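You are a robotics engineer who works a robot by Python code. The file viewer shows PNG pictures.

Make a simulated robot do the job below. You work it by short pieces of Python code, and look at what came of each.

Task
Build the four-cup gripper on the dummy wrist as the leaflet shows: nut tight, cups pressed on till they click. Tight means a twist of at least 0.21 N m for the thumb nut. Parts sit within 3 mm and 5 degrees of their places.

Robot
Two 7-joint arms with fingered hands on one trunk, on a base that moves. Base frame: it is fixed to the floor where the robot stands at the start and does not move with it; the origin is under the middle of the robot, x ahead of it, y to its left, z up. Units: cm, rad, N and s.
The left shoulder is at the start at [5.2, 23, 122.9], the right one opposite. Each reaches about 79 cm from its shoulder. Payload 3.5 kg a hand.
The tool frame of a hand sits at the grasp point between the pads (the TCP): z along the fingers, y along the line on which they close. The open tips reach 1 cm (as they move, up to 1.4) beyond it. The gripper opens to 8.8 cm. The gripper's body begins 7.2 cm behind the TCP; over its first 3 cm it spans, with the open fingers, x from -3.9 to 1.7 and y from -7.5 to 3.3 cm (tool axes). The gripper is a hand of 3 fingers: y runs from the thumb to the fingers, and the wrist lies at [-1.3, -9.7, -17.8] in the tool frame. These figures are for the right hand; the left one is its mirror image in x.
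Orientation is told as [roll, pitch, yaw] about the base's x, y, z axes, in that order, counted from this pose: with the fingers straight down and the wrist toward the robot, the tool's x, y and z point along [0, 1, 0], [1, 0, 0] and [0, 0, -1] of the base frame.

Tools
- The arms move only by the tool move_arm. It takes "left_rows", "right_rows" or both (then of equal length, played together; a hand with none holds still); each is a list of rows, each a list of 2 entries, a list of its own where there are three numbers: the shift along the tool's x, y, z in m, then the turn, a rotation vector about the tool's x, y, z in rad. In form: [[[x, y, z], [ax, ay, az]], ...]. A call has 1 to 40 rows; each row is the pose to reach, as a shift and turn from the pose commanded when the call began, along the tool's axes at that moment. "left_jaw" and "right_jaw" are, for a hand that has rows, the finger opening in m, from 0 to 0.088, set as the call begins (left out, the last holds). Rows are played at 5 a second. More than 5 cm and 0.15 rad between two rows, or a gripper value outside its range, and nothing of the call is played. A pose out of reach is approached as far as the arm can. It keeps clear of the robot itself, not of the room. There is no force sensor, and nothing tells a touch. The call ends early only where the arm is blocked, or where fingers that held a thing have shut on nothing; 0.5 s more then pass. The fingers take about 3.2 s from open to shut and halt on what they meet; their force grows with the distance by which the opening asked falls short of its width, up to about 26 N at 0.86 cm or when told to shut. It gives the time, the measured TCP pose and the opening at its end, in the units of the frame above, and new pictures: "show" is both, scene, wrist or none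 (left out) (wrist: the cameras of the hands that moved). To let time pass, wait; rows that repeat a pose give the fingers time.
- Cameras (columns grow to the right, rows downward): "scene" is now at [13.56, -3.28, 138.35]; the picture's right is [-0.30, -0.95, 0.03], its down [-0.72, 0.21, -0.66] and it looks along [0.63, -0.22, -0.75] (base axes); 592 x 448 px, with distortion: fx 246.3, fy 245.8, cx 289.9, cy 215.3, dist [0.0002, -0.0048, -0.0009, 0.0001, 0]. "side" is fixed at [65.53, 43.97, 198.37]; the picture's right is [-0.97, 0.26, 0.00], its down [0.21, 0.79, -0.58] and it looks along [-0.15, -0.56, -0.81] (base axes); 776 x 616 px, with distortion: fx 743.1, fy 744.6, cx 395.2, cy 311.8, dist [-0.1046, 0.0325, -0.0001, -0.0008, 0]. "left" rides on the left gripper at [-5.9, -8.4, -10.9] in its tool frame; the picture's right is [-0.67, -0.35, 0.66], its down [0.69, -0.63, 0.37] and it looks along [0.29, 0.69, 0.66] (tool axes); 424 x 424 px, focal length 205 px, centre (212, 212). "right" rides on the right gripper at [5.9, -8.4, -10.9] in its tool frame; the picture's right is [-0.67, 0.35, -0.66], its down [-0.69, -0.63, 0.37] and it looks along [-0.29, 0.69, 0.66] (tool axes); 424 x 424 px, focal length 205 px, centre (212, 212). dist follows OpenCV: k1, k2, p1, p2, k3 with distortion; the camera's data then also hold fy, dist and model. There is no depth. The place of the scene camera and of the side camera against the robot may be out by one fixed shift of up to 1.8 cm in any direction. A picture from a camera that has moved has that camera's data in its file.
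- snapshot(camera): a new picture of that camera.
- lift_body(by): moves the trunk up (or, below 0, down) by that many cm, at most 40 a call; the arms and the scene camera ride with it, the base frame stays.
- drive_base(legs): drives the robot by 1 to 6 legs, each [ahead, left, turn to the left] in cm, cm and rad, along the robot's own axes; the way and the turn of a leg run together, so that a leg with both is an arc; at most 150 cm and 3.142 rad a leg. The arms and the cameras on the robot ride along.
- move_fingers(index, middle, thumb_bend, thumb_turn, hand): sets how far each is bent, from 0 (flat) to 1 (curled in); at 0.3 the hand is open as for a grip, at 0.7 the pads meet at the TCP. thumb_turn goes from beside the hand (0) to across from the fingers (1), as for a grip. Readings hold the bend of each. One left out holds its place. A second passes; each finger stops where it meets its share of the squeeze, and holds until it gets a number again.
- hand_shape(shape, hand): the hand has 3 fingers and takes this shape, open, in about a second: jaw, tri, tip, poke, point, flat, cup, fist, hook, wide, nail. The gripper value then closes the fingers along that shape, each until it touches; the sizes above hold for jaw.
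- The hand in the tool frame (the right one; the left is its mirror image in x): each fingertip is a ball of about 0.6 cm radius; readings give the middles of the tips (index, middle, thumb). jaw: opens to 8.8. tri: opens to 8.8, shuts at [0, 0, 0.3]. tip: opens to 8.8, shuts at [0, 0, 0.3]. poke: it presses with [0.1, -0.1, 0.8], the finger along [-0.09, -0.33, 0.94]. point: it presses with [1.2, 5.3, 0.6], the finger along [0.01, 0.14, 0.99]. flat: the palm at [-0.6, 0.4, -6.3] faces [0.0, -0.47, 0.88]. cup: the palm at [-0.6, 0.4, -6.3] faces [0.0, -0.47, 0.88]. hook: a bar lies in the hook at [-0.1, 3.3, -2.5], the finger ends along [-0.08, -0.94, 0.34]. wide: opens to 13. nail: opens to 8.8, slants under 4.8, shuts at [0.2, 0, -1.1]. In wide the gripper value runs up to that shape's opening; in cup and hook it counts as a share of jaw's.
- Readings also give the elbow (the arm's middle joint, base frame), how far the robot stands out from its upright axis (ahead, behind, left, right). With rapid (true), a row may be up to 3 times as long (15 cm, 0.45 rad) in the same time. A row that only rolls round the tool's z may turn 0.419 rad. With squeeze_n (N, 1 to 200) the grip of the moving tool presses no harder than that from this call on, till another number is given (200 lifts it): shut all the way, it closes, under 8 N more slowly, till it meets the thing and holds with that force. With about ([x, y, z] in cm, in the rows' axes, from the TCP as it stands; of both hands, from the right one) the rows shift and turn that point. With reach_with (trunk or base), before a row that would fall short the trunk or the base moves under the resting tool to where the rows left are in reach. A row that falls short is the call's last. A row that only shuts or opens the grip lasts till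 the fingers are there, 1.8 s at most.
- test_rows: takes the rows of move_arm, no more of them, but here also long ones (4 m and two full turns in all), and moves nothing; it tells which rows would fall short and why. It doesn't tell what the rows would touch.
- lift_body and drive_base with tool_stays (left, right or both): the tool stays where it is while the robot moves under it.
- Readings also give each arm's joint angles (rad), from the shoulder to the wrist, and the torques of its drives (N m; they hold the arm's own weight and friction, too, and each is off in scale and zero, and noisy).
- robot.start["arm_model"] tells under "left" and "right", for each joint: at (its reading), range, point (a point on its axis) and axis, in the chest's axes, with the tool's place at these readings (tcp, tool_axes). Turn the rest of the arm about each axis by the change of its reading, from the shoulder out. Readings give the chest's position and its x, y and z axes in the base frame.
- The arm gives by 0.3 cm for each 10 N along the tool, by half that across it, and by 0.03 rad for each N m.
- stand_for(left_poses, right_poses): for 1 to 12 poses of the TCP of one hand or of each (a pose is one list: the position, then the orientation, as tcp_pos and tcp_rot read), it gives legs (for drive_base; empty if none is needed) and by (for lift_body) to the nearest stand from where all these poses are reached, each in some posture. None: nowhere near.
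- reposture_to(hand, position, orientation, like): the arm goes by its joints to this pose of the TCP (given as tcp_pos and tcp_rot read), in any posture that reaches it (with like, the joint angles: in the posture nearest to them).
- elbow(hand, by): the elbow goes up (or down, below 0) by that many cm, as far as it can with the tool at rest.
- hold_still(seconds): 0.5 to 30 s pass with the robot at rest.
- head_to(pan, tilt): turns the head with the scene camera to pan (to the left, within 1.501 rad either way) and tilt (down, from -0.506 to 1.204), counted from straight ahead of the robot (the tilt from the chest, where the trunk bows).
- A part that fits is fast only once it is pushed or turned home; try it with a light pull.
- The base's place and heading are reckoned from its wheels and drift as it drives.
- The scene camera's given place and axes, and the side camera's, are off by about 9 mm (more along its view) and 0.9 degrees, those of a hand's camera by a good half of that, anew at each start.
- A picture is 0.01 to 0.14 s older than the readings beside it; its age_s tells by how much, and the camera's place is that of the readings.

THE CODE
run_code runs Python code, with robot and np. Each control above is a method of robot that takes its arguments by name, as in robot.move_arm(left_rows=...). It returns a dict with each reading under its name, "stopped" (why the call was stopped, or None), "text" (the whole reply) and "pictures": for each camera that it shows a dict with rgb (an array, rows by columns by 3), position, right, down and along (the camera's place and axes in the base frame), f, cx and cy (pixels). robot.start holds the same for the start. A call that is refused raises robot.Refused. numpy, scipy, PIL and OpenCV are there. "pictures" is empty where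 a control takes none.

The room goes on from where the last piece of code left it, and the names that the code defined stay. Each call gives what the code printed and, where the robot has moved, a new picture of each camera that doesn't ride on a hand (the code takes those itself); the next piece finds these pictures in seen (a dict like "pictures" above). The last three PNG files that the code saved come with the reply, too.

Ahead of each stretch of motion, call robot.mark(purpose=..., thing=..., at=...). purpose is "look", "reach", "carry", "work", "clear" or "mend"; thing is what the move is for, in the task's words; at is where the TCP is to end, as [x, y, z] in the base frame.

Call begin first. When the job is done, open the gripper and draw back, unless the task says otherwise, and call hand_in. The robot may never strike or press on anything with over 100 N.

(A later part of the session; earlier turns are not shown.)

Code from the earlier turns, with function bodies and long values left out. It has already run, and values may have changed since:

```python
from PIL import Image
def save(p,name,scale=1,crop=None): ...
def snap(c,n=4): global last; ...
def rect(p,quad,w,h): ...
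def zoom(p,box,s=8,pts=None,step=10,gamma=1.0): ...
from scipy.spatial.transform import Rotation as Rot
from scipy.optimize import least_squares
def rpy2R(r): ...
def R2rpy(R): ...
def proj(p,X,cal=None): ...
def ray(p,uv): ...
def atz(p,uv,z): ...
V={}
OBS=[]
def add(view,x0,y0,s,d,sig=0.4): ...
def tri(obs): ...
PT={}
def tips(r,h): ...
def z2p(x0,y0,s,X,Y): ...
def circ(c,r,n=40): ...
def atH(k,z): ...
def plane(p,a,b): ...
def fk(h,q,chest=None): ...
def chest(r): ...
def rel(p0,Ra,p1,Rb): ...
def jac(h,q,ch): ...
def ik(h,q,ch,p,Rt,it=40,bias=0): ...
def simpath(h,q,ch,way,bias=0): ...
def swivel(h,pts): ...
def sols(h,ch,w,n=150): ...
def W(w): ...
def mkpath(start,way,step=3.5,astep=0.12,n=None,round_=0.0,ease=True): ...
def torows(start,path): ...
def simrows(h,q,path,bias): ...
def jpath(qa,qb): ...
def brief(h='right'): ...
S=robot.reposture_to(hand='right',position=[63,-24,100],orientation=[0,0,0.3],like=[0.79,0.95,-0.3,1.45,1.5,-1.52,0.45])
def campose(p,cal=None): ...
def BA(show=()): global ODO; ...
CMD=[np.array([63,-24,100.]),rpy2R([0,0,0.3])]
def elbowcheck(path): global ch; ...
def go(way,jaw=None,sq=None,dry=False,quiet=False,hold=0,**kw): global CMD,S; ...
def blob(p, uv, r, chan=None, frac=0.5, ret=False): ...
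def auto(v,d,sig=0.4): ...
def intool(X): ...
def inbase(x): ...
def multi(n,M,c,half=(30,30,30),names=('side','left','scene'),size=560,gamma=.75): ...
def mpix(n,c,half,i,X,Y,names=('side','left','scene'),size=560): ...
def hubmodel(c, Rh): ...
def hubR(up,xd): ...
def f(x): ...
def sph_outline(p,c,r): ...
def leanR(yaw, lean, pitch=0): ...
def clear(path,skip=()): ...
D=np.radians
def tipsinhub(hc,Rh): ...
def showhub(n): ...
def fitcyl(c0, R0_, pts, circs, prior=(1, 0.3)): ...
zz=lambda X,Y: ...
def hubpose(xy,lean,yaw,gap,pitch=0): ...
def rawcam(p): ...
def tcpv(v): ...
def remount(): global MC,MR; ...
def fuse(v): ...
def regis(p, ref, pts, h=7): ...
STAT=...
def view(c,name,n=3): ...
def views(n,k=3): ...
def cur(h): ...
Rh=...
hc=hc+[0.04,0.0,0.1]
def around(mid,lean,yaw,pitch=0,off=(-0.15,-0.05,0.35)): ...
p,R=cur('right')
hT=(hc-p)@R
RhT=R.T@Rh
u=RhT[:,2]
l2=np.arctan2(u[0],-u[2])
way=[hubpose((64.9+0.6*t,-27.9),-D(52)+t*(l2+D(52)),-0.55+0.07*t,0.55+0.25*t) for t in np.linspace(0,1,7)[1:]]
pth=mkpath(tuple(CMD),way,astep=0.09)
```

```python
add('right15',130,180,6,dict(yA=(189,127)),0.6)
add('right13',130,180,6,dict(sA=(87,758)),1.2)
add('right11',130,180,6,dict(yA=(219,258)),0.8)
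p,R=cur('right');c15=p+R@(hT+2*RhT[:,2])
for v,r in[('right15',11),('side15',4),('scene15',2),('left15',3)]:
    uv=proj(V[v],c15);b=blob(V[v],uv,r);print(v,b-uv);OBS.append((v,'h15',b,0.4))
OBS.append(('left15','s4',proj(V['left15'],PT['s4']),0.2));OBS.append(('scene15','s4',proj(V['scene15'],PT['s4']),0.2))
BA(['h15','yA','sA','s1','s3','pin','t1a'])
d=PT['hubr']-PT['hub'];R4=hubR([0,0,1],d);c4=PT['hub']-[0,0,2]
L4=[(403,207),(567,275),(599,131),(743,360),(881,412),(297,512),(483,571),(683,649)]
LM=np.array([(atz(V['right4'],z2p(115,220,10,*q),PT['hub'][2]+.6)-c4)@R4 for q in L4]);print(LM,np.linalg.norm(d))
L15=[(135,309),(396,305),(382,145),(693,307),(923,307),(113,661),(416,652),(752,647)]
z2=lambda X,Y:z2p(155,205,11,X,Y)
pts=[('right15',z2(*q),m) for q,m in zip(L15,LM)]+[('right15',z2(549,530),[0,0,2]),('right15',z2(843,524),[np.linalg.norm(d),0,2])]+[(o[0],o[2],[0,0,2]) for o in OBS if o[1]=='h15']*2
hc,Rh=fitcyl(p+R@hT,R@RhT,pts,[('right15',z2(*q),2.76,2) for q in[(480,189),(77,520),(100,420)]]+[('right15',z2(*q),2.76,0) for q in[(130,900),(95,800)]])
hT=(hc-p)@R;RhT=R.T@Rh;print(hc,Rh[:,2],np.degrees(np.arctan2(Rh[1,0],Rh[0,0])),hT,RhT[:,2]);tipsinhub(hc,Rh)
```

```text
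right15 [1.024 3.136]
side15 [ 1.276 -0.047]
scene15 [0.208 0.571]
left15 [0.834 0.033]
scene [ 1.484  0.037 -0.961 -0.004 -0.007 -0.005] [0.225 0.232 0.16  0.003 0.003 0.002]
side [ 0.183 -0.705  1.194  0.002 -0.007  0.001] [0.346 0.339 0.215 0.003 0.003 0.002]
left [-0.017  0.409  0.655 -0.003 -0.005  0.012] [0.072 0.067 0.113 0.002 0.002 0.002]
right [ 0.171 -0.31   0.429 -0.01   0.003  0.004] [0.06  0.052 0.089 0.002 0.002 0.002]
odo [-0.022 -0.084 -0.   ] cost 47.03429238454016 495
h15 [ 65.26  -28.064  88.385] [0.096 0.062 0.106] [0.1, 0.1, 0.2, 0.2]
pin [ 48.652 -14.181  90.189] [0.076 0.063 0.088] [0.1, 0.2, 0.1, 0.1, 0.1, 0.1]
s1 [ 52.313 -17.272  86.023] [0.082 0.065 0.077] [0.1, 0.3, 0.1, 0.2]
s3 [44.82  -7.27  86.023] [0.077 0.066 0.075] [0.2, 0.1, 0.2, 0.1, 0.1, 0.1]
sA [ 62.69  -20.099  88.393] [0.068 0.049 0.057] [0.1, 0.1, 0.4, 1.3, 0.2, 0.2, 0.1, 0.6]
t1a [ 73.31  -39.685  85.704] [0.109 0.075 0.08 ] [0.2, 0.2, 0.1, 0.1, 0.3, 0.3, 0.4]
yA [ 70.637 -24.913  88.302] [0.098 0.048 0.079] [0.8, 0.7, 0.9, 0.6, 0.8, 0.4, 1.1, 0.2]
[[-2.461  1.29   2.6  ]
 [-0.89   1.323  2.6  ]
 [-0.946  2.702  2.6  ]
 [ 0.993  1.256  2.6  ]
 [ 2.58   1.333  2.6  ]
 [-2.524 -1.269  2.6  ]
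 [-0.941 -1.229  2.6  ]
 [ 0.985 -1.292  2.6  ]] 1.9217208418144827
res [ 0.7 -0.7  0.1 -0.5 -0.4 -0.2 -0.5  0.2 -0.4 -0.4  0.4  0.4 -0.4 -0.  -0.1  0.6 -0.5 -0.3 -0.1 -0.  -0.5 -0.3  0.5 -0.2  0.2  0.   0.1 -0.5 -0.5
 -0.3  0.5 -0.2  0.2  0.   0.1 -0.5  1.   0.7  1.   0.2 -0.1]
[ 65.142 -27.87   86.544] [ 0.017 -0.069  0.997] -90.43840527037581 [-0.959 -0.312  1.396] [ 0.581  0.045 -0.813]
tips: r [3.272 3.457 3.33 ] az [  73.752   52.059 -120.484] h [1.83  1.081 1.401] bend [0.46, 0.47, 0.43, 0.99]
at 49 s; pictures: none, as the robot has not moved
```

```python
STUD=np.mean([PT[k] for k in['s1','s2','s3','s4']],0)[:2];ZT=PT['t1a'][2]
dd=PT['s1']+PT['s2']-PT['s3']-PT['s4'];PAZ=np.arctan2(dd[1],dd[0]);print(STUD,np.degrees(PAZ),ZT,PT['pin'][:2]-STUD)
# keep the axis known from standing on the rim, take centre and heading from the fit
top=hc+2*Rh[:,2];Rh=hubR([0.005,-0.02,1],Rh[:,0]);hc=top-2*Rh[:,2];hT=(hc-p)@R;RhT=R.T@Rh
def place(c,az,oT,RoT):
    Ro=Rot.from_rotvec([0,0,az]).as_matrix();R=Ro@RoT.T;return np.array(c)-R@oT,R
way=[place([64.8,-27.3,89.5],PAZ,hT,RhT),place([57,-20.5,94.5],PAZ,hT,RhT),place([52.5,-16,97.3],PAZ,hT,RhT),place([*STUD,96.6],PAZ,hT,RhT)]
go(way,dry=True,step=1.8);clear(mkpath(tuple(CMD),way))
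robot.mark(purpose="carry",thing="hub",at=list(place([*STUD,89.9],PAZ,hT,RhT)[0]))
go(way,step=1.8,round_=1)
views(16,4)
p,R=cur('right');M=np.r_[hubmodel(p+R@hT,R@RhT),[[*STUD,z] for z in np.arange(89.8,96,.5)],[PT['pin']]]
multi(16,M,[*STUD,95.5],(30,35,22)).save('a.png')
zoom(V['right16'],(100,170,290,380),5,proj(V['right16'],np.r_[M,np.array(list(PT.values()))]),gamma=.7).save('b.png')
```

```text
[ 48.562 -12.273] -88.40169710925485 85.70351599154378 [ 0.09  -1.908]
elbow y min -35.8 (worst -41.5) wrist y -34.2 elbow z 100.0 swivel end 52 err 0.000 q [ 0.19  0.84 -0.13  2.32  1.   -1.48  1.82]
19 every row is in reach
{}
stopped None | t 53.8 pos [48.8, -12.59, 98.15] rot [0.657, -0.01, -0.452] open 5.54 tips [[0.54, 3.07, 0.42], [-1.02, 3.17, 0.38], [0.11, -3.48, 0.28]]
  q [0.187, 0.864, -0.127, 2.327, 1.004, -1.47, 1.831] tau [6.56, 8.1, 5.46, 2.56, -0.34, 0.31, -0.01] elbow [13.87, -35.21, 100.52] chest [3.7, 11.06, 120.11] out [49.2, 25.1, 45.7, 54.2]
  !! right joints allow a turn about the tool's z of: [0.698, -0.873]
  err [ 0.042 -0.202 -0.148] [-0.     0.002 -0.004] 5.54
at 54 s; pictures: scene, side, a.png, b.png
```

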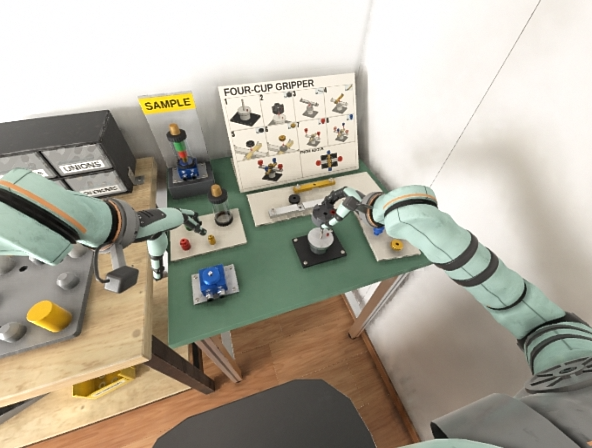

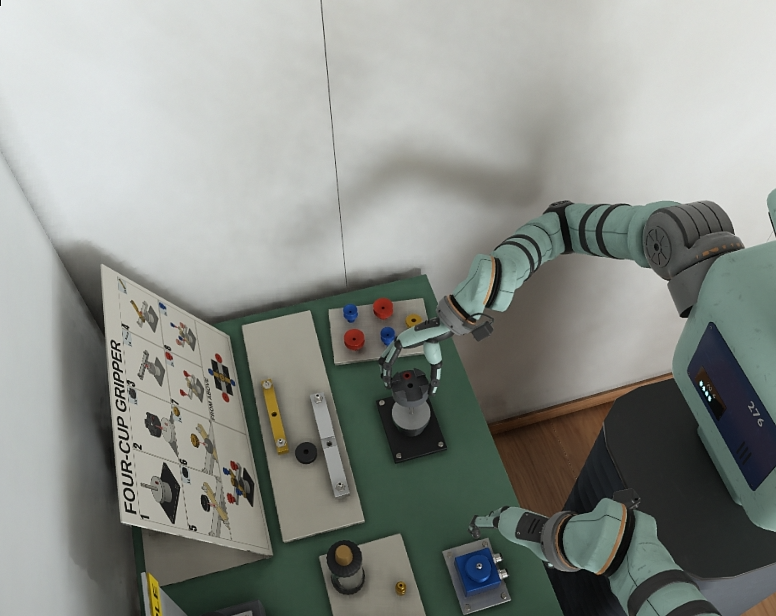

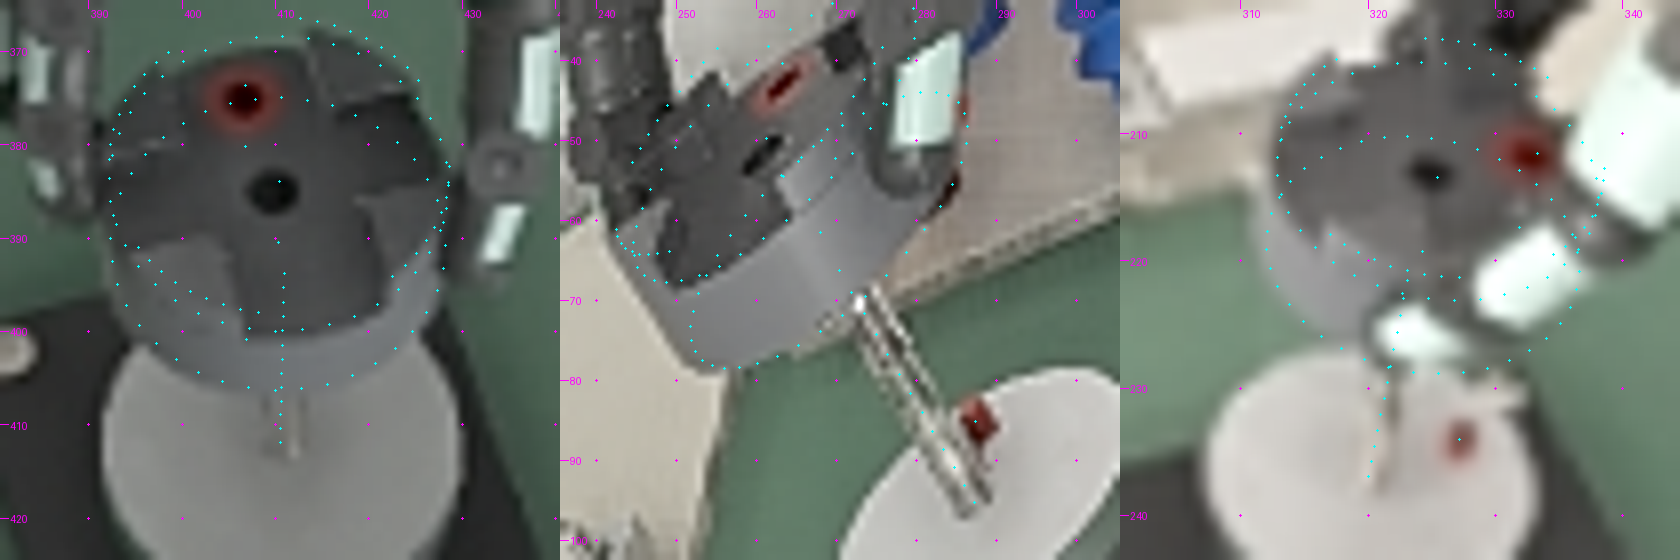

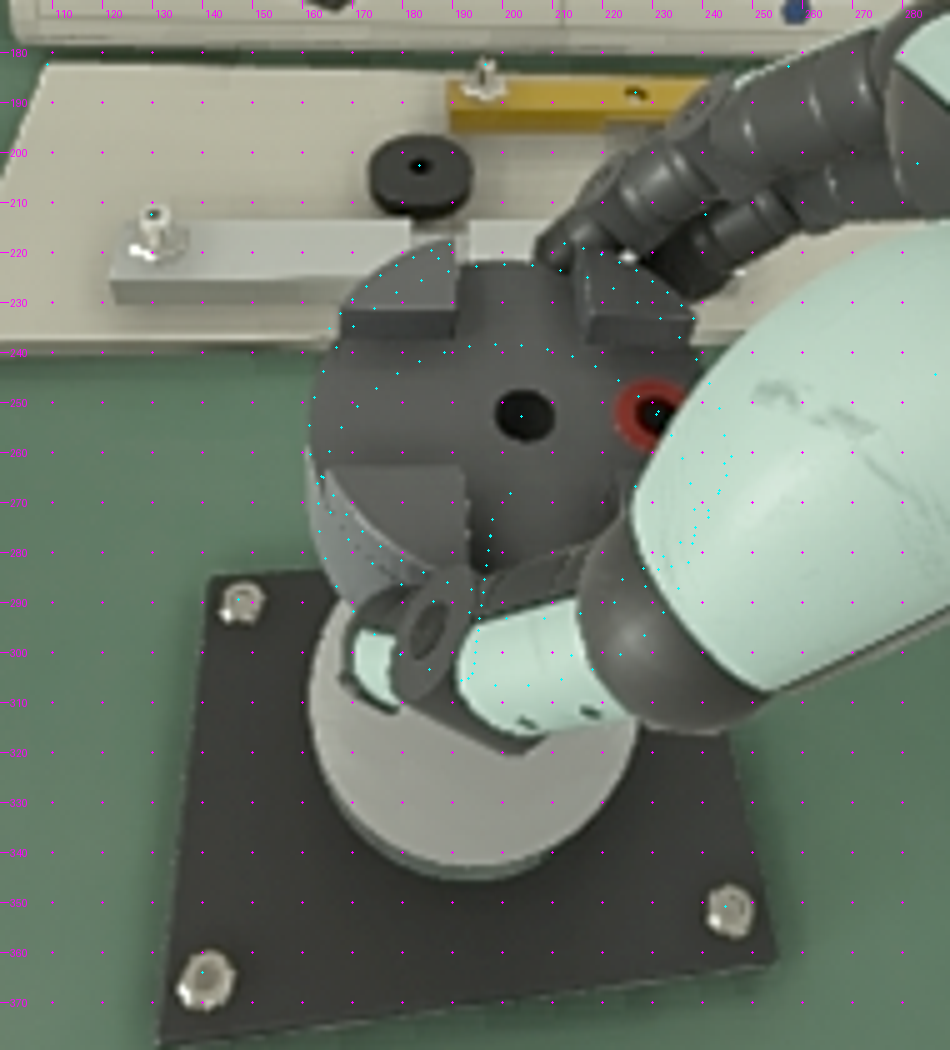

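```python
def addobs(v,k,uv,sig=0.4):
    c=V[v]['cam']
    if c in STAT: OBS.append((c+'3',k,np.array(uv)-V[v].get('shift',0),sig))
    else: OBS.append((v,k,np.array(uv),sig))
old=[o for o in OBS if o[0] in('left15','scene15') and o[1]=='h15'];OBS[:]=[o for o in OBS if o[0] not in('left15','scene15')]
for o in old: addobs(*o)
p,R=cur('right');c=p+R@(hT+2*RhT[:,2]);cr=c+1.92*R@RhT[:,0]
for v,r in[('right16',11),('side16',5),('scene16',3),('left16',5)]: addobs(v,'h16',blob(V[v],proj(V[v],c),r))
for v,r in[('side16',3),('scene16',2),('left16',3)]: addobs(v,'hr16',blob(V[v],blob(V[v],proj(V[v],cr),r+1,chan=1),r+2,chan=1))
add('right16',100,170,5,dict(s4=(241,602),s3=(206,979),s2=(729,909),hr16=(659,415),t1d=(50,63)),0.6)
auto('right16',dict(wa=4,yh=3,sB=2))
def resync():
    for v in V:
        if V[v]['cam'] in STAT and 'shift' in V[v]: V[v]['dv']=V[V[v]['cam']+'3']['dv']
BA(['h16','hr16','s1','s2','s3','s4','pin','tip','t1a']);resync()
def edges(v,X,Tn,rng_=2.0,thr=4):
    # subpixel edge points near the projected model curve X (tangents Tn)
    from scipy.ndimage import map_coordinates as mc
    p=V[v];q=proj(p,X);t=proj(p,X+0.01*Tn)-q;t/=np.linalg.norm(t,axis=1)[:,None];nn=np.c_[-t[:,1],t[:,0]];s=np.arange(-rng_,rng_+.01,.1);out=[]
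    g=p['rgb'].astype(float)
    for a,b,tt in zip(q,nn,t):
        pr=0
        for k in(-.7,0,.7):
            u=a+k*tt+np.outer(s,b);f=lambda o:np.array([mc(g[:,:,c],[(u+o*b)[:,1],(u+o*b)[:,0]],order=1) for c in range(3)]);pr=pr+f(.6)-f(-.6)
        m=np.linalg.norm(pr,axis=0)/3;i=m.argmax()
        if 1<i<len(s)-2 and m[i]>thr: out.append(a+s[i]*b)
    return out
def arc(v,c,R,rad,h,a0,a1,n=10,**k):
    a=np.radians(np.linspace(a0,a1,n));X=c+np.c_[rad*np.cos(a),rad*np.sin(a),0*a+h]@R.T;T=np.c_[-np.sin(a),np.cos(a),0*a]@R.T
    return [(v,u,rad,h) for u in edges(v,X,T,**k)]
# flange centre from its rim
STUD=np.mean([PT[k] for k in['s1','s2','s3','s4']],0)[:2]
E=sum([arc(v,np.r_[STUD,89.75],np.eye(3),3.12,0,0,345,24,rng_=1.5,thr=15) for v in['side3','left3','left0','right0','scene3']],[])+arc('right16',np.r_[STUD,89.75],np.eye(3),3.12,0,80,250,14,rng_=2,thr=15)
def f(x): return [np.linalg.norm(atz(V[v],u,x[2])[:2]-x[:2])-x[3] for v,u,_,_ in E]
s=least_squares(f,[*STUD,89.75,3.12],loss='soft_l1',f_scale=.03);print('flange',s.x,np.std(s.fun),len(E),'screws',STUD);FL=s.x
```

```text
wa [0.164 0.258] hole radius 0.36
yh [0.298 0.065] hole radius 0.344
sB [0.363 0.073] hole radius 0.177
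scene [ 1.567  0.139 -0.969 -0.003 -0.009 -0.006] [0.187 0.194 0.156 0.003 0.003 0.002]
side [-0.087 -0.838  1.181  0.001 -0.005 -0.   ] [0.321 0.301 0.211 0.002 0.003 0.002]
left [ 0.023  0.379  0.583 -0.005 -0.007  0.012] [0.067 0.066 0.103 0.002 0.002 0.002]
right [ 0.147 -0.287  0.446 -0.009  0.003  0.004] [0.055 0.047 0.085 0.002 0.002 0.002]
odo [-0.004 -0.123 -0.   ] cost 50.86371379500795 515
h16 [ 48.758 -12.512  98.289] [0.074 0.056 0.071] [0.1, 0.3, 0.1, 0.2]
hr16 [ 48.77  -14.415  98.201] [0.076 0.066 0.077] [0.4, 0.1, 0.1, 0.4]
pin [ 48.629 -14.212  90.171] [0.076 0.061 0.086] [0.1, 0.2, 0.2, 0.1, 0.1, 0.1]
s1 [ 52.293 -17.294  86.008] [0.081 0.064 0.076] [0.1, 0.3, 0.1, 0.2]
s2 [ 45.07  -17.501  86.006] [0.076 0.064 0.075] [0.2, 0.1, 0.1, 0.2, 0.1, 0.1, 0.1]
s3 [44.773 -7.301 86.007] [0.074 0.061 0.074] [0.3, 0.1, 0.2, 0.0, 0.1, 0.1, 0.4]
s4 [51.996 -7.095 86.014] [0.076 0.06  0.075] [0.1, 0.2, 0.1, 0.2, 0.1, 0.2]
t1a [ 73.299 -39.666  85.69 ] [0.104 0.073 0.077] [0.2, 0.2, 0.1, 0.1, 0.3, 0.3, 0.3]
tip [ 48.561 -12.323  95.219] [0.103 0.091 0.134] [0.2, 1.2, 0.3, 0.7, 0.9, 0.2]
flange [ 48.535 -12.32   89.767   3.174] 0.06544412946900077 132 screws [ 48.533 -12.297]
at 54 s; pictures: none, as the robot has not moved
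```

```python
STUD=np.array([48.535,-12.31]);ZF=89.75
Rh=hubR([0,-0.03,1],PT['hr16']-PT['h16']);hc=PT['h16']-2*Rh[:,2]
for it in range(2):
    E=arc('left16',hc,Rh,2.8,0,130,215,9,rng_=1.5,thr=10)+arc('left16',hc,Rh,2.8,0,240,260,3,rng_=1.5,thr=10)+arc('left16',hc,Rh,2.8,2,160,200,5,rng_=1.5,thr=10)
    E+=arc('side16',hc,Rh,2.8,0,125,220,10,rng_=1.5,thr=10)+arc('side16',hc,Rh,2.8,2,160,200,5,rng_=1.5,thr=8)+arc('side16',hc,Rh,2.8,2,-20,20,5,rng_=1.5,thr=10)
    E+=arc('right16',hc,Rh,2.8,2,84,105,4,thr=10)+arc('right16',hc,Rh,2.8,2,158,185,4,thr=10)+arc('right16',hc,Rh,2.8,0,200,225,4,thr=10)
    pts=[(o[0],o[2],[0,0,2]) for o in OBS if o[1]=='h16']*2+[(o[0],o[2],[1.91,0,2]) for o in OBS if o[1]=='hr16']
    hc,Rh=fitcyl(hc,Rh,pts,E)
    print(hc,Rh[:,2],np.degrees(np.arctan2(Rh[1,0],Rh[0,0])))
M=np.r_[hubmodel(hc,Rh),[[*STUD,z] for z in np.arange(89.8,96,.5)],[PT['pin']]]
multi(16,M,[*STUD,96.5],(26,30,18)).save('a.png')
```

```text
res [-0.9  0.1  0.2 -0.1 -0.1  0.2  0.2 -0.4 -0.9  0.1  0.2 -0.1 -0.1  0.2  0.2 -0.4  0.  -0.2 -0.2 -0.  -0.1 -0.6 -0.8  0.  -0.3 -0.4  0.8 -0.8  0.8
  0.9  0.9 -0.6 -1.2  0.1  0.6  0.4  0.2  0.2  0.1 -0.3  0.  -0.1 -0.2 -0.5 -0.  -0.2 -0.1  0.8  0.1 -0.   0.3  0.2  0.3  0.3  0.4  0.1  0.2  0.2
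  0.6  0.3  0.4  0.3  0.4  0.   0.6  0.5 -0.   0.9]
[ 48.758 -12.378  96.36 ] [-0.028 -0.034  0.999] -89.19100629489975
res [-1.   0.1  0.3 -0.1 -0.1  0.1  0.2 -0.5 -1.   0.1  0.3 -0.1 -0.1  0.1  0.2 -0.5  0.1 -0.3 -0.2 -0.  -0.2 -0.7 -0.8 -0.  -0.2 -0.2 -1.1 -0.8 -1.
  0.8  1.1  1.1 -0.5 -1.3  0.   0.7  0.6  0.4  0.2  0.2 -0.1  0.2  0.1 -0.1 -0.5 -0.1 -0.2 -0.1  0.8  0.1  0.1  0.4  0.3  0.3  0.3  0.3  0.1  0.4
  0.3  0.3  0.1  0.3  0.1  1.   0.2 -0.1  0.5  0.3 -0.1  0.9]
[ 48.757 -12.368  96.38 ] [-0.033 -0.037  0.999] -89.04081853305834
at 54 s; pictures: a.png
```

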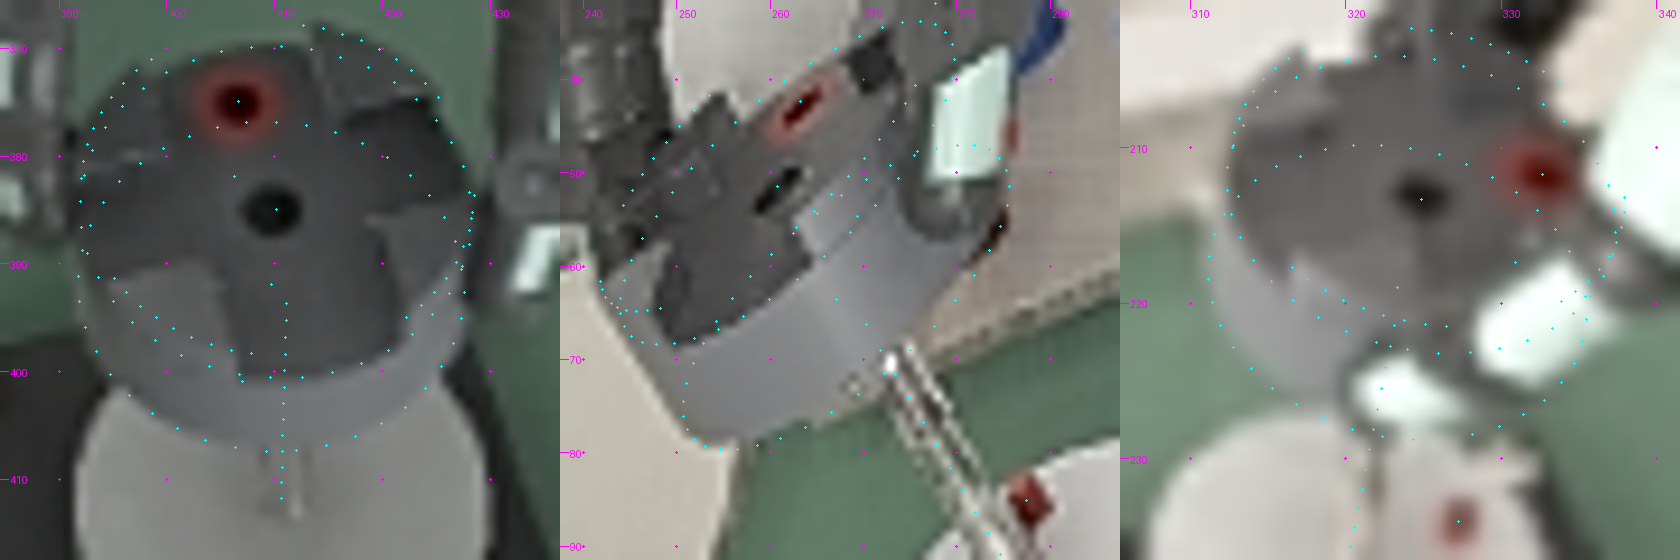

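```python
Rh=hubR([-0.012,-0.036,1],Rh[:,0]);hc=np.array([48.735,-12.47,98.33])-1.97*Rh[:,2]
def hold(c,Ro):
    # object pose against the commanded and the measured tool pose
    global oC,RoC,hT,RhT
    oC=(c-CMD[0])@CMD[1];RoC=CMD[1].T@Ro;p,R=cur('right');hT=(c-p)@R;RhT=R.T@Ro
hold(hc,Rh)
def force(r,r0):
    pos,R,pts,ax=fk('right',r['right_joint angles'],chest(r));J=np.cross(ax,pos-pts)/100
    w=1/np.array([.6,.6,.35,.35,.08,.08,.04]);dt=np.array(r['right_joint torques'])-r0['right_joint torques']
    return -np.linalg.lstsq(J*w[:,None],dt*w,rcond=None)[0]
S0=S
robot.mark(purpose="carry",thing="hub",at=list(place([*STUD,ZF],PAZ,oC,RoC)[0]))
go([place([*STUD,95.9],PAZ,oC,RoC),place([*STUD,95.05],PAZ,oC,RoC)],n=5,quiet=True);print('F',force(S,S0))
views(17,3)
def chk(n,model=hubmodel,cz=None,half=(30,35,22)):
    p,R=cur('right');c=p+R@hT;print('object',c,'rel stud',c[:2]-STUD,'axis',R@RhT[:,2])
    M=np.r_[model(c,R@RhT),[[*STUD,z] for z in np.arange(89.8,95.5,.5)]]
    multi(n,M,[*c[:2],cz or c[2]],half).save('a.png')
    zoom(V['right%d'%n],(120,180,280,340),5,proj(V['right%d'%n],M),gamma=.7).save('b.png')
chk(17);print(blob(V['right17'],(204.5,252.7),11),blob(V['right16'],(204.5,252.7),11))
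```

```text
err [-0.087  0.049  0.076] [ 0.    -0.001 -0.006] 5.13 [6.45, 7.03, 5.28, 2.74, -0.36, 0.24, 0.03]
F [-0.148 -0.042  0.234]
object [ 48.389 -12.069  95.201] rel stud [-0.146  0.241] axis [-0.002  0.     1.   ]
[205.829 252.934] [204.455 252.724]
at 55 s; pictures: scene, side, a.png, b.png
```

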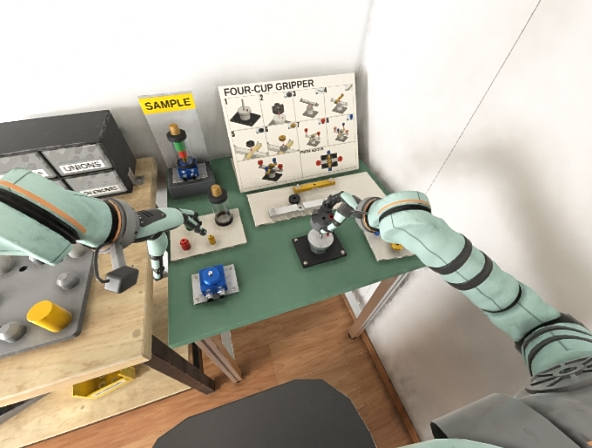

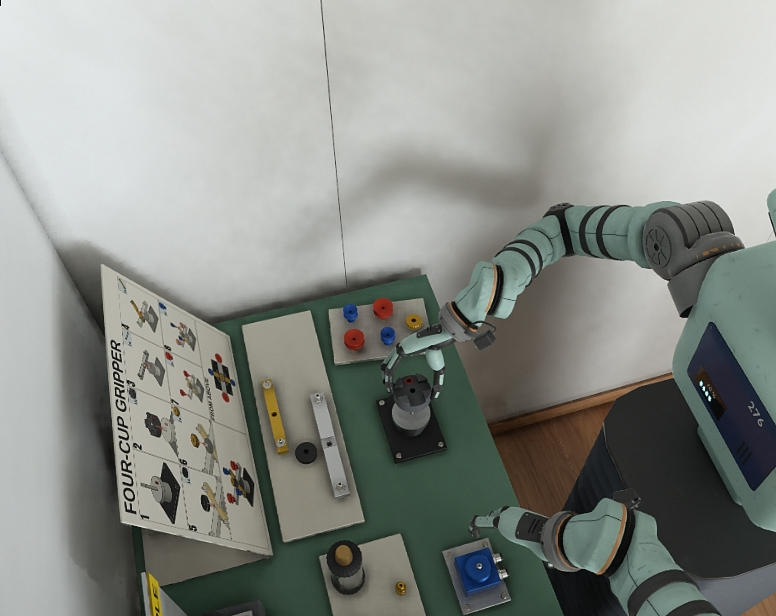

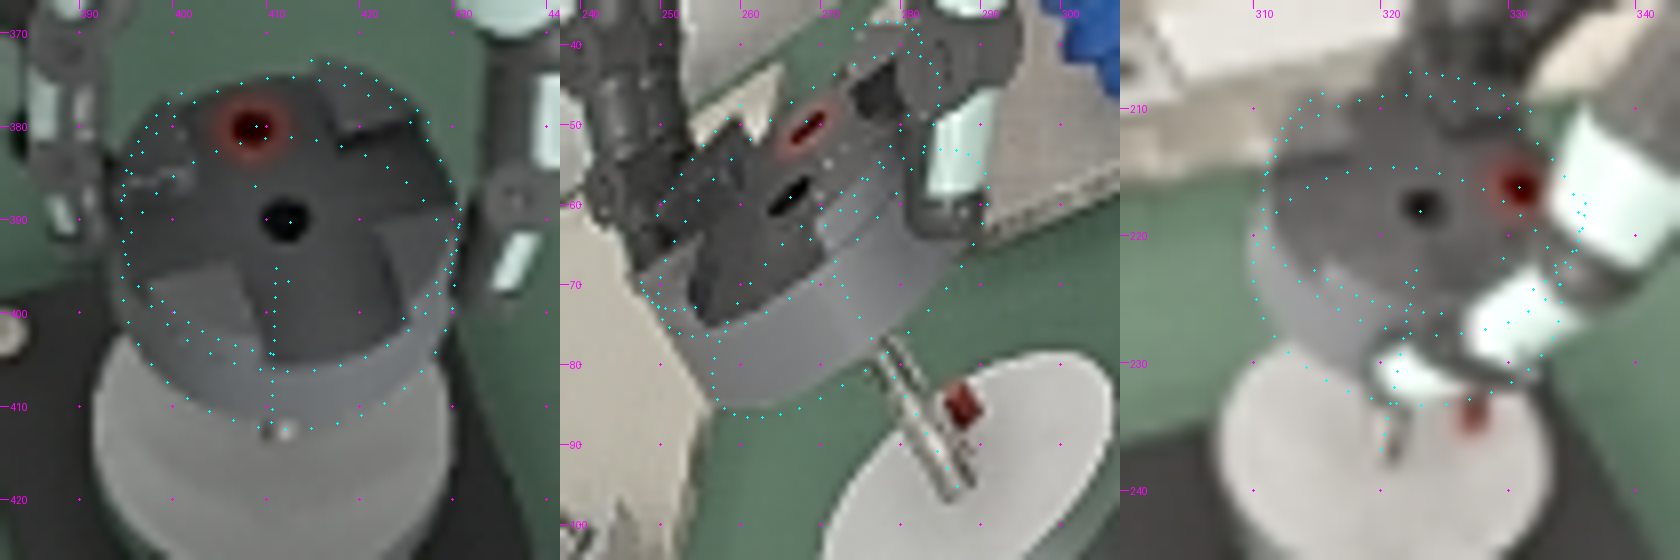

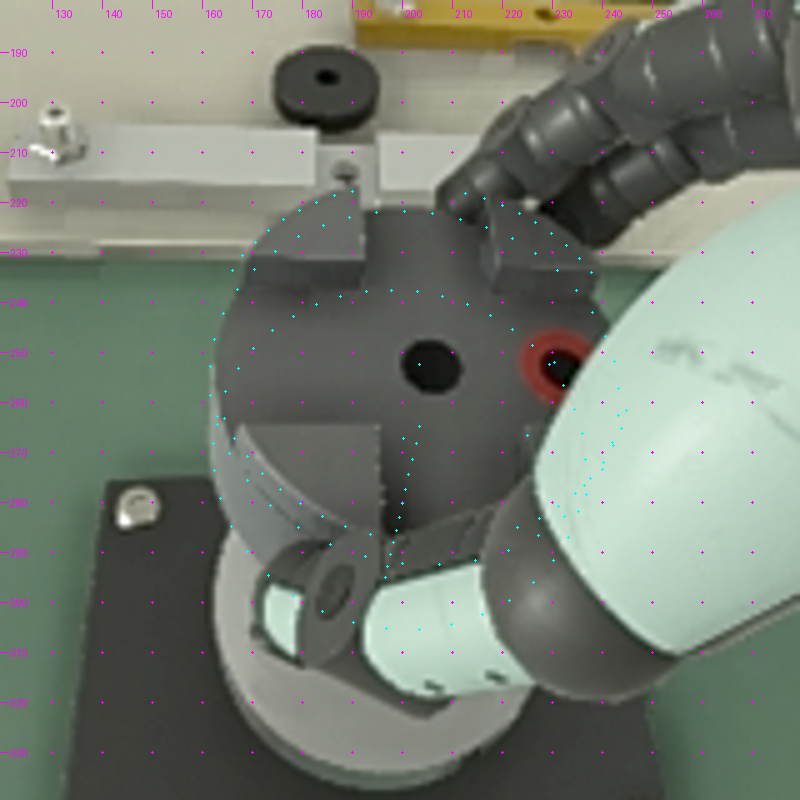

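```python
def hubfit(n,hc,Rh):
    n=str(n);c=hc+1.97*Rh[:,2];cr=c+1.91*Rh[:,0]
    o1=[(v+n,blob(V[v+n],proj(V[v+n],c),r)) for v,r in[('right',11),('side',5),('scene',3),('left',5)]]
    o2=[(v+n,blob(V[v+n],blob(V[v+n],proj(V[v+n],cr),r+1,chan=1),r+2,chan=1)) for v,r in[('side',3),('scene',2),('left',3)]]
    a,b=tri(o1),tri(o2);print('top',a,a[:2]-STUD,'red',b-a,np.degrees(np.arctan2(*(b-a)[1::-1])))
    hc=a-1.97*Rh[:,2]
    for it in range(2):
        E=arc('left'+n,hc,Rh,2.8,0,130,215,9,rng_=1.5,thr=10)+arc('left'+n,hc,Rh,2.8,0,240,260,3,rng_=1.5,thr=10)+arc('left'+n,hc,Rh,2.8,2,160,200,5,rng_=1.5,thr=10)
        E+=arc('side'+n,hc,Rh,2.8,0,125,220,10,rng_=1.5,thr=10)+arc('side'+n,hc,Rh,2.8,2,160,200,5,rng_=1.5,thr=8)+arc('side'+n,hc,Rh,2.8,2,-20,20,5,rng_=1.5,thr=10)
        E+=arc('right'+n,hc,Rh,2.8,2,84,105,4,thr=10)+arc('right'+n,hc,Rh,2.8,2,158,185,4,thr=10)+arc('right'+n,hc,Rh,2.8,0,200,225,4,thr=10)
        import io,contextlib
        with contextlib.redirect_stdout(io.StringIO()):
            hc,Rh=fitcyl(hc,Rh,[(v,u,[0,0,2]) for v,u in o1]*2+[(v,u,[1.91,0,2]) for v,u in o2],E)
    print('bottom',hc,hc[:2]-STUD,'axis',Rh[:,2],np.degrees(np.arctan2(Rh[1,0],Rh[0,0])));return hc,Rh
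p,R=cur('right');h2,R2=hubfit(17,p+R@hT,R@RhT);tipsinhub(h2,R2);brief()
Image.fromarray(np.concatenate([np.array(zoom(V[v],(150,190,270,325),6,gamma=.7)) for v in['right16','right17']],1)).save('a.png')
```

```text
top [ 48.447 -12.202  97.121] [-0.088  0.108] red [ 0.053 -1.855 -0.058] -88.37800894199388
bottom [ 48.444 -12.048  95.23 ] [-0.091  0.262] axis [-0.038 -0.049  0.998] -86.11414584920666
tips: r [3.265 3.328 3.287] az [  70.946   50.846 -121.205] h [1.821 1.04  1.635] bend [0.47, 0.46, 0.46, 0.99]
stopped None | t 55.2 pos [48.47, -12.18, 97.06] rot [0.621, -0.017, -0.442] open 5.13 tips [[0.47, 3.11, 0.32], [-0.92, 3.17, 0.37], [0.0, -3.39, 0.22]]
  q [0.185, 0.852, -0.164, 2.327, 0.965, -1.484, 1.824] tau [6.45, 7.03, 5.28, 2.74, -0.36, 0.24, 0.03] elbow [13.71, -35.24, 100.05] chest [3.69, 11.07, 120.11] out [49.0, 25.1, 45.8, 53.8]
  !! right joints allow a turn about the tool's z of: [0.698, -0.873]
at 55 s; pictures: a.png
```

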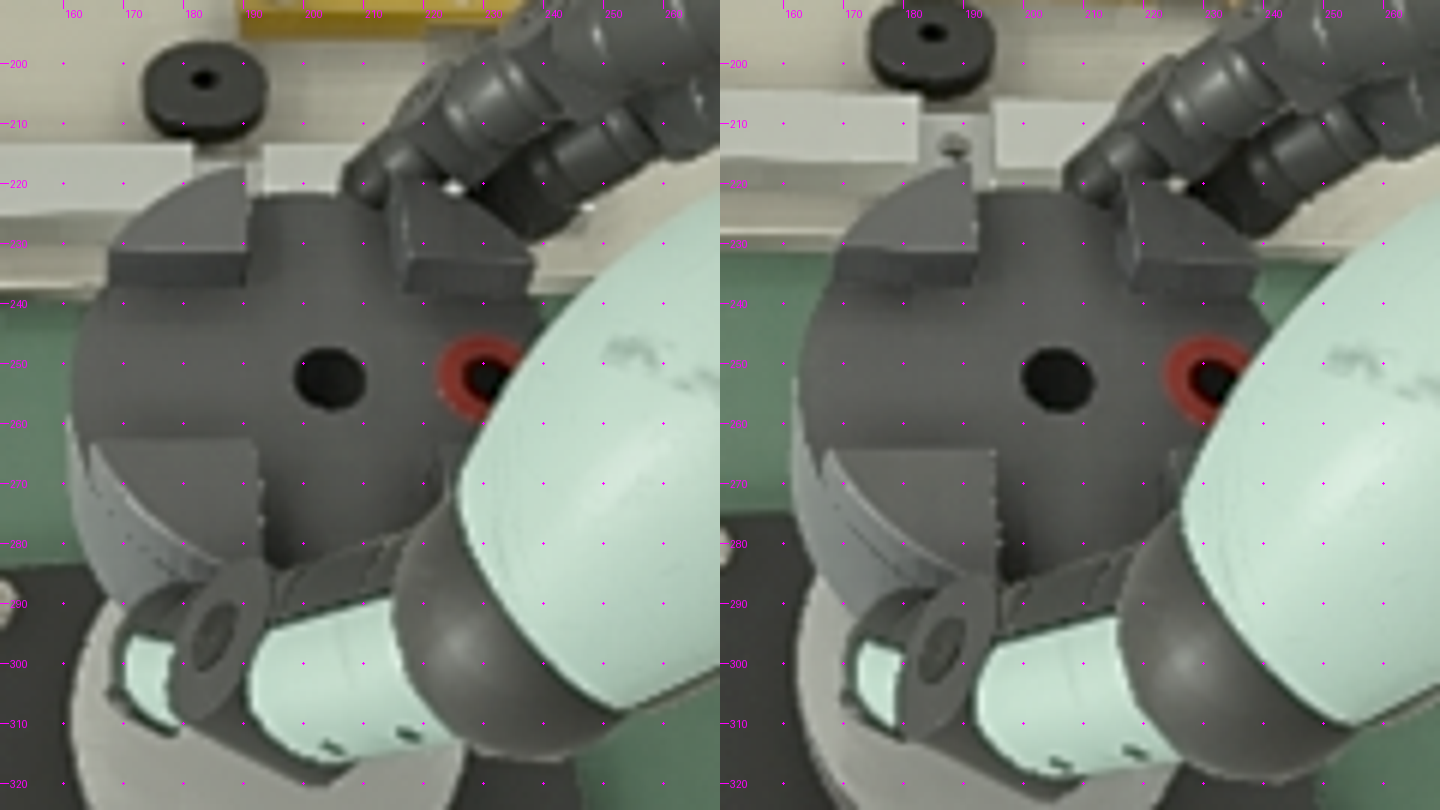

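```python
R2=hubR([-0.015,-0.035,1],Rot.from_rotvec([0,0,D(-87.5)]).apply([1,0,0]));h2=np.array([48.43,-12.18,97.15])-1.97*R2[:,2];hold(h2,R2)
go([place([*STUD,95.12],PAZ,oC,RoC),place([*STUD,94.6],PAZ,oC,RoC)],n=4,quiet=True);print('F',force(S,S0))
views(18,3);chk(18);p,R=cur('right');h2,R2=hubfit(18,p+R@hT,R@RhT);tipsinhub(h2,R2)
```

```text
err [-0.058 -0.063 -0.004] [ 0.003 -0.003  0.004] 5.13 [6.61, 6.88, 5.35, 2.59, -0.36, 0.28, 0.01]
F [-0.555 -0.233  0.428]
object [ 48.578 -12.401  94.57 ] rel stud [ 0.043 -0.091] axis [-0.003 -0.002  1.   ]
top [ 48.489 -12.425  96.524] [-0.046 -0.115] red [ 0.043 -1.81  -0.005] -88.63883363151459
bottom [ 48.558 -12.354  94.622] [ 0.023 -0.044] axis [-0.04  -0.006  0.999] -88.2630808288854
tips: r [3.287 3.341 3.264] az [  72.393   52.447 -119.296] h [1.712 0.926 1.637] bend [0.47, 0.46, 0.46, 0.99]
at 56 s; pictures: scene, side, a.png, b.png
```

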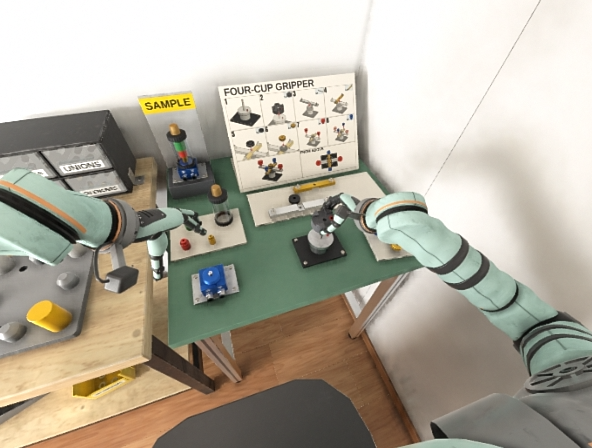

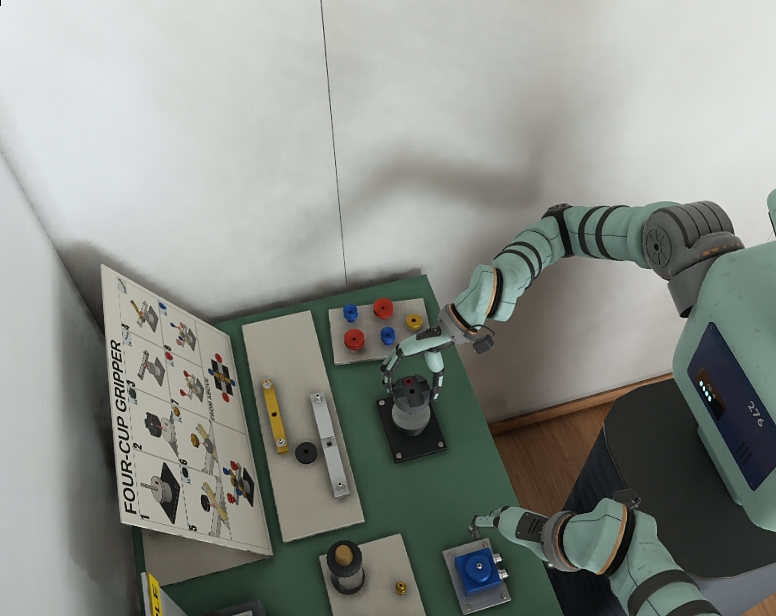

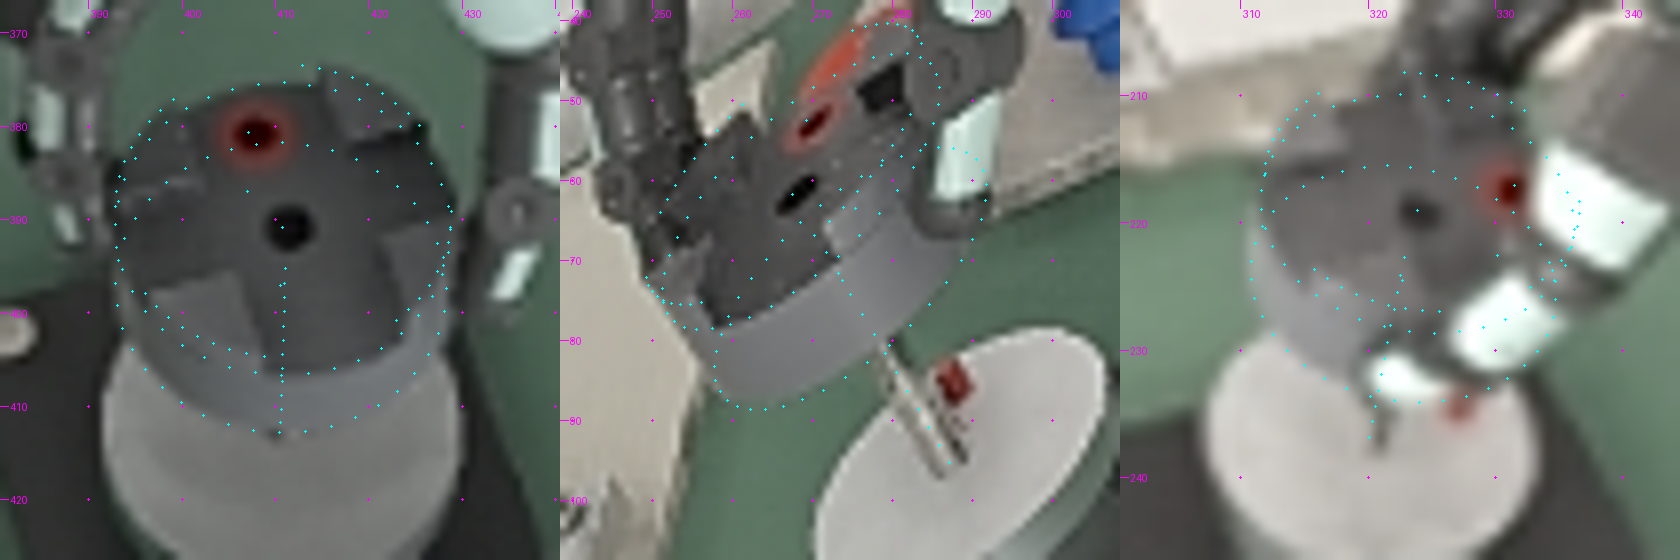

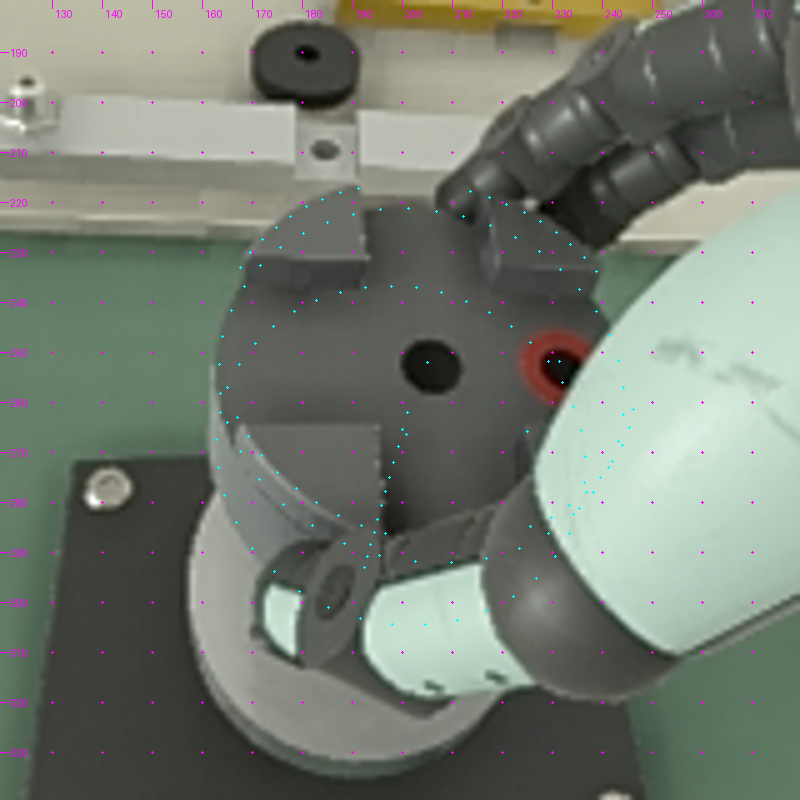

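```python
R2=hubR([-0.02,-0.008,1],R2[:,0]);hold(np.array([48.535,-12.37,94.6]),R2)
go([place([*STUD,93.8],PAZ,oC,RoC),place([*STUD,90.8],PAZ,oC,RoC)],step=0.7,quiet=True);print('F',force(S,S0))
views(19,3);chk(19)
```

```text
err [-0.194  0.063 -0.052] [ 0.002 -0.003 -0.003] 5.13 [5.27, 6.67, 4.75, 3.65, -0.24, 0.2, 0.05]
F [ 2.42   0.143 -0.839]
object [ 48.39  -12.205  90.712] rel stud [-0.145  0.105] axis [-0.     0.001  1.   ]
at 58 s; pictures: scene, side, a.png, b.png
```

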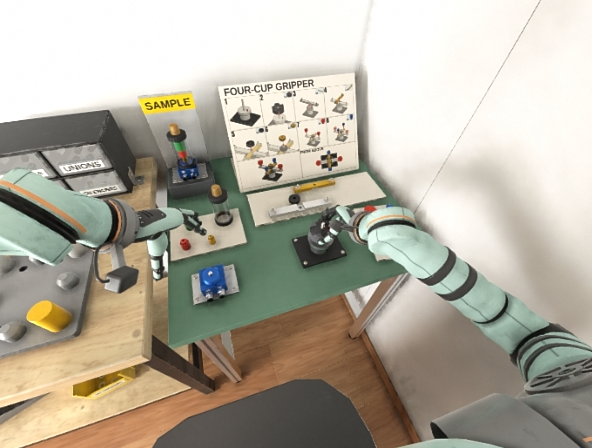

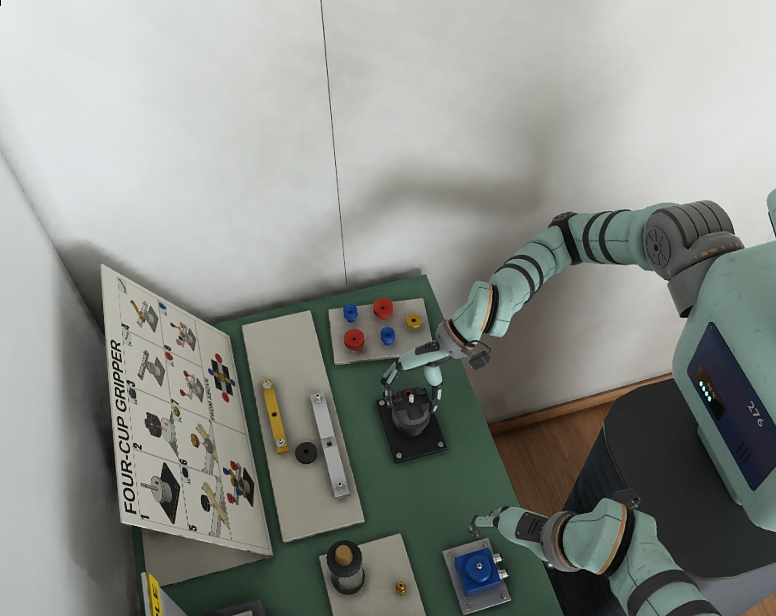

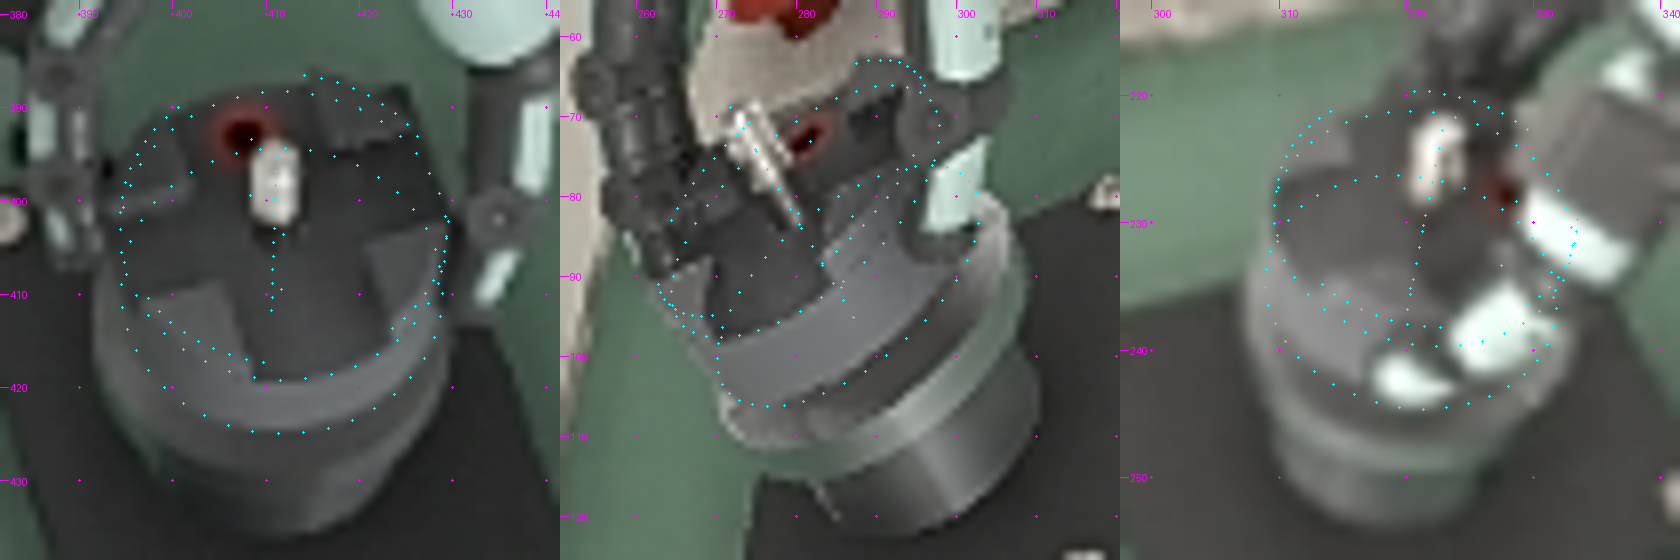

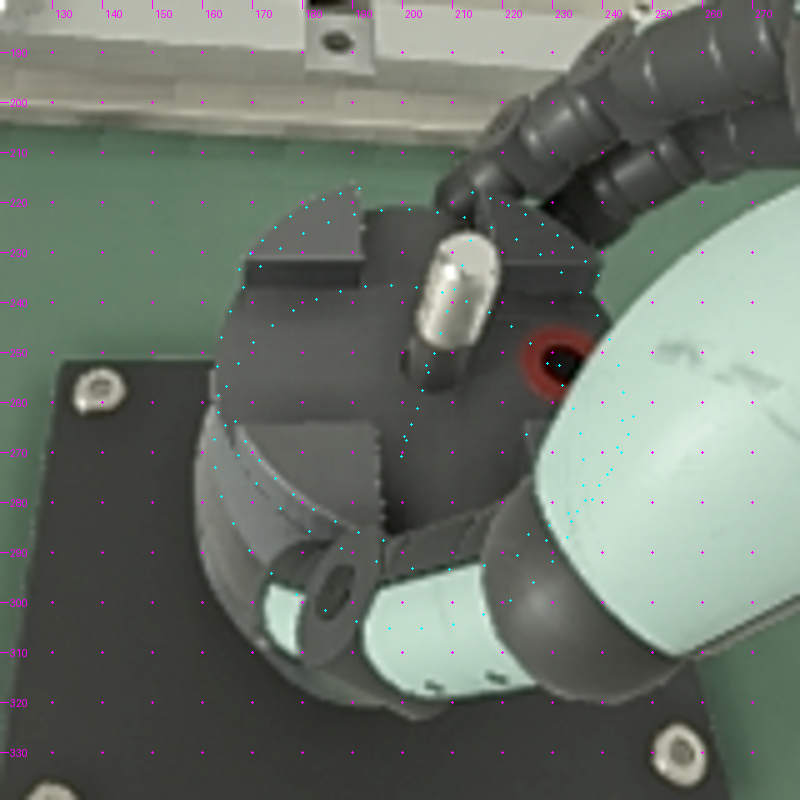

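```python
S0=S
go([place([*(STUD+[0.1,-0.05]),90.5],PAZ,oC,RoC),place([*(STUD+[0.1,-0.05]),ZF-0.1],PAZ,oC,RoC)],n=4,quiet=True);print('F',force(S,S0))
views(20,3);chk(20)
```

```text
err [-0.044 -0.097 -0.012] [ 0.002 -0.003 -0.003] 5.13 [4.93, 7.66, 5.56, 2.53, -0.7, 0.0, -0.03]
F [-2.146  1.825  0.935]
object [ 48.554 -12.342  89.601] rel stud [ 0.019 -0.032] axis [0.    0.001 1.   ]
at 60 s; pictures: scene, side, a.png, b.png
```

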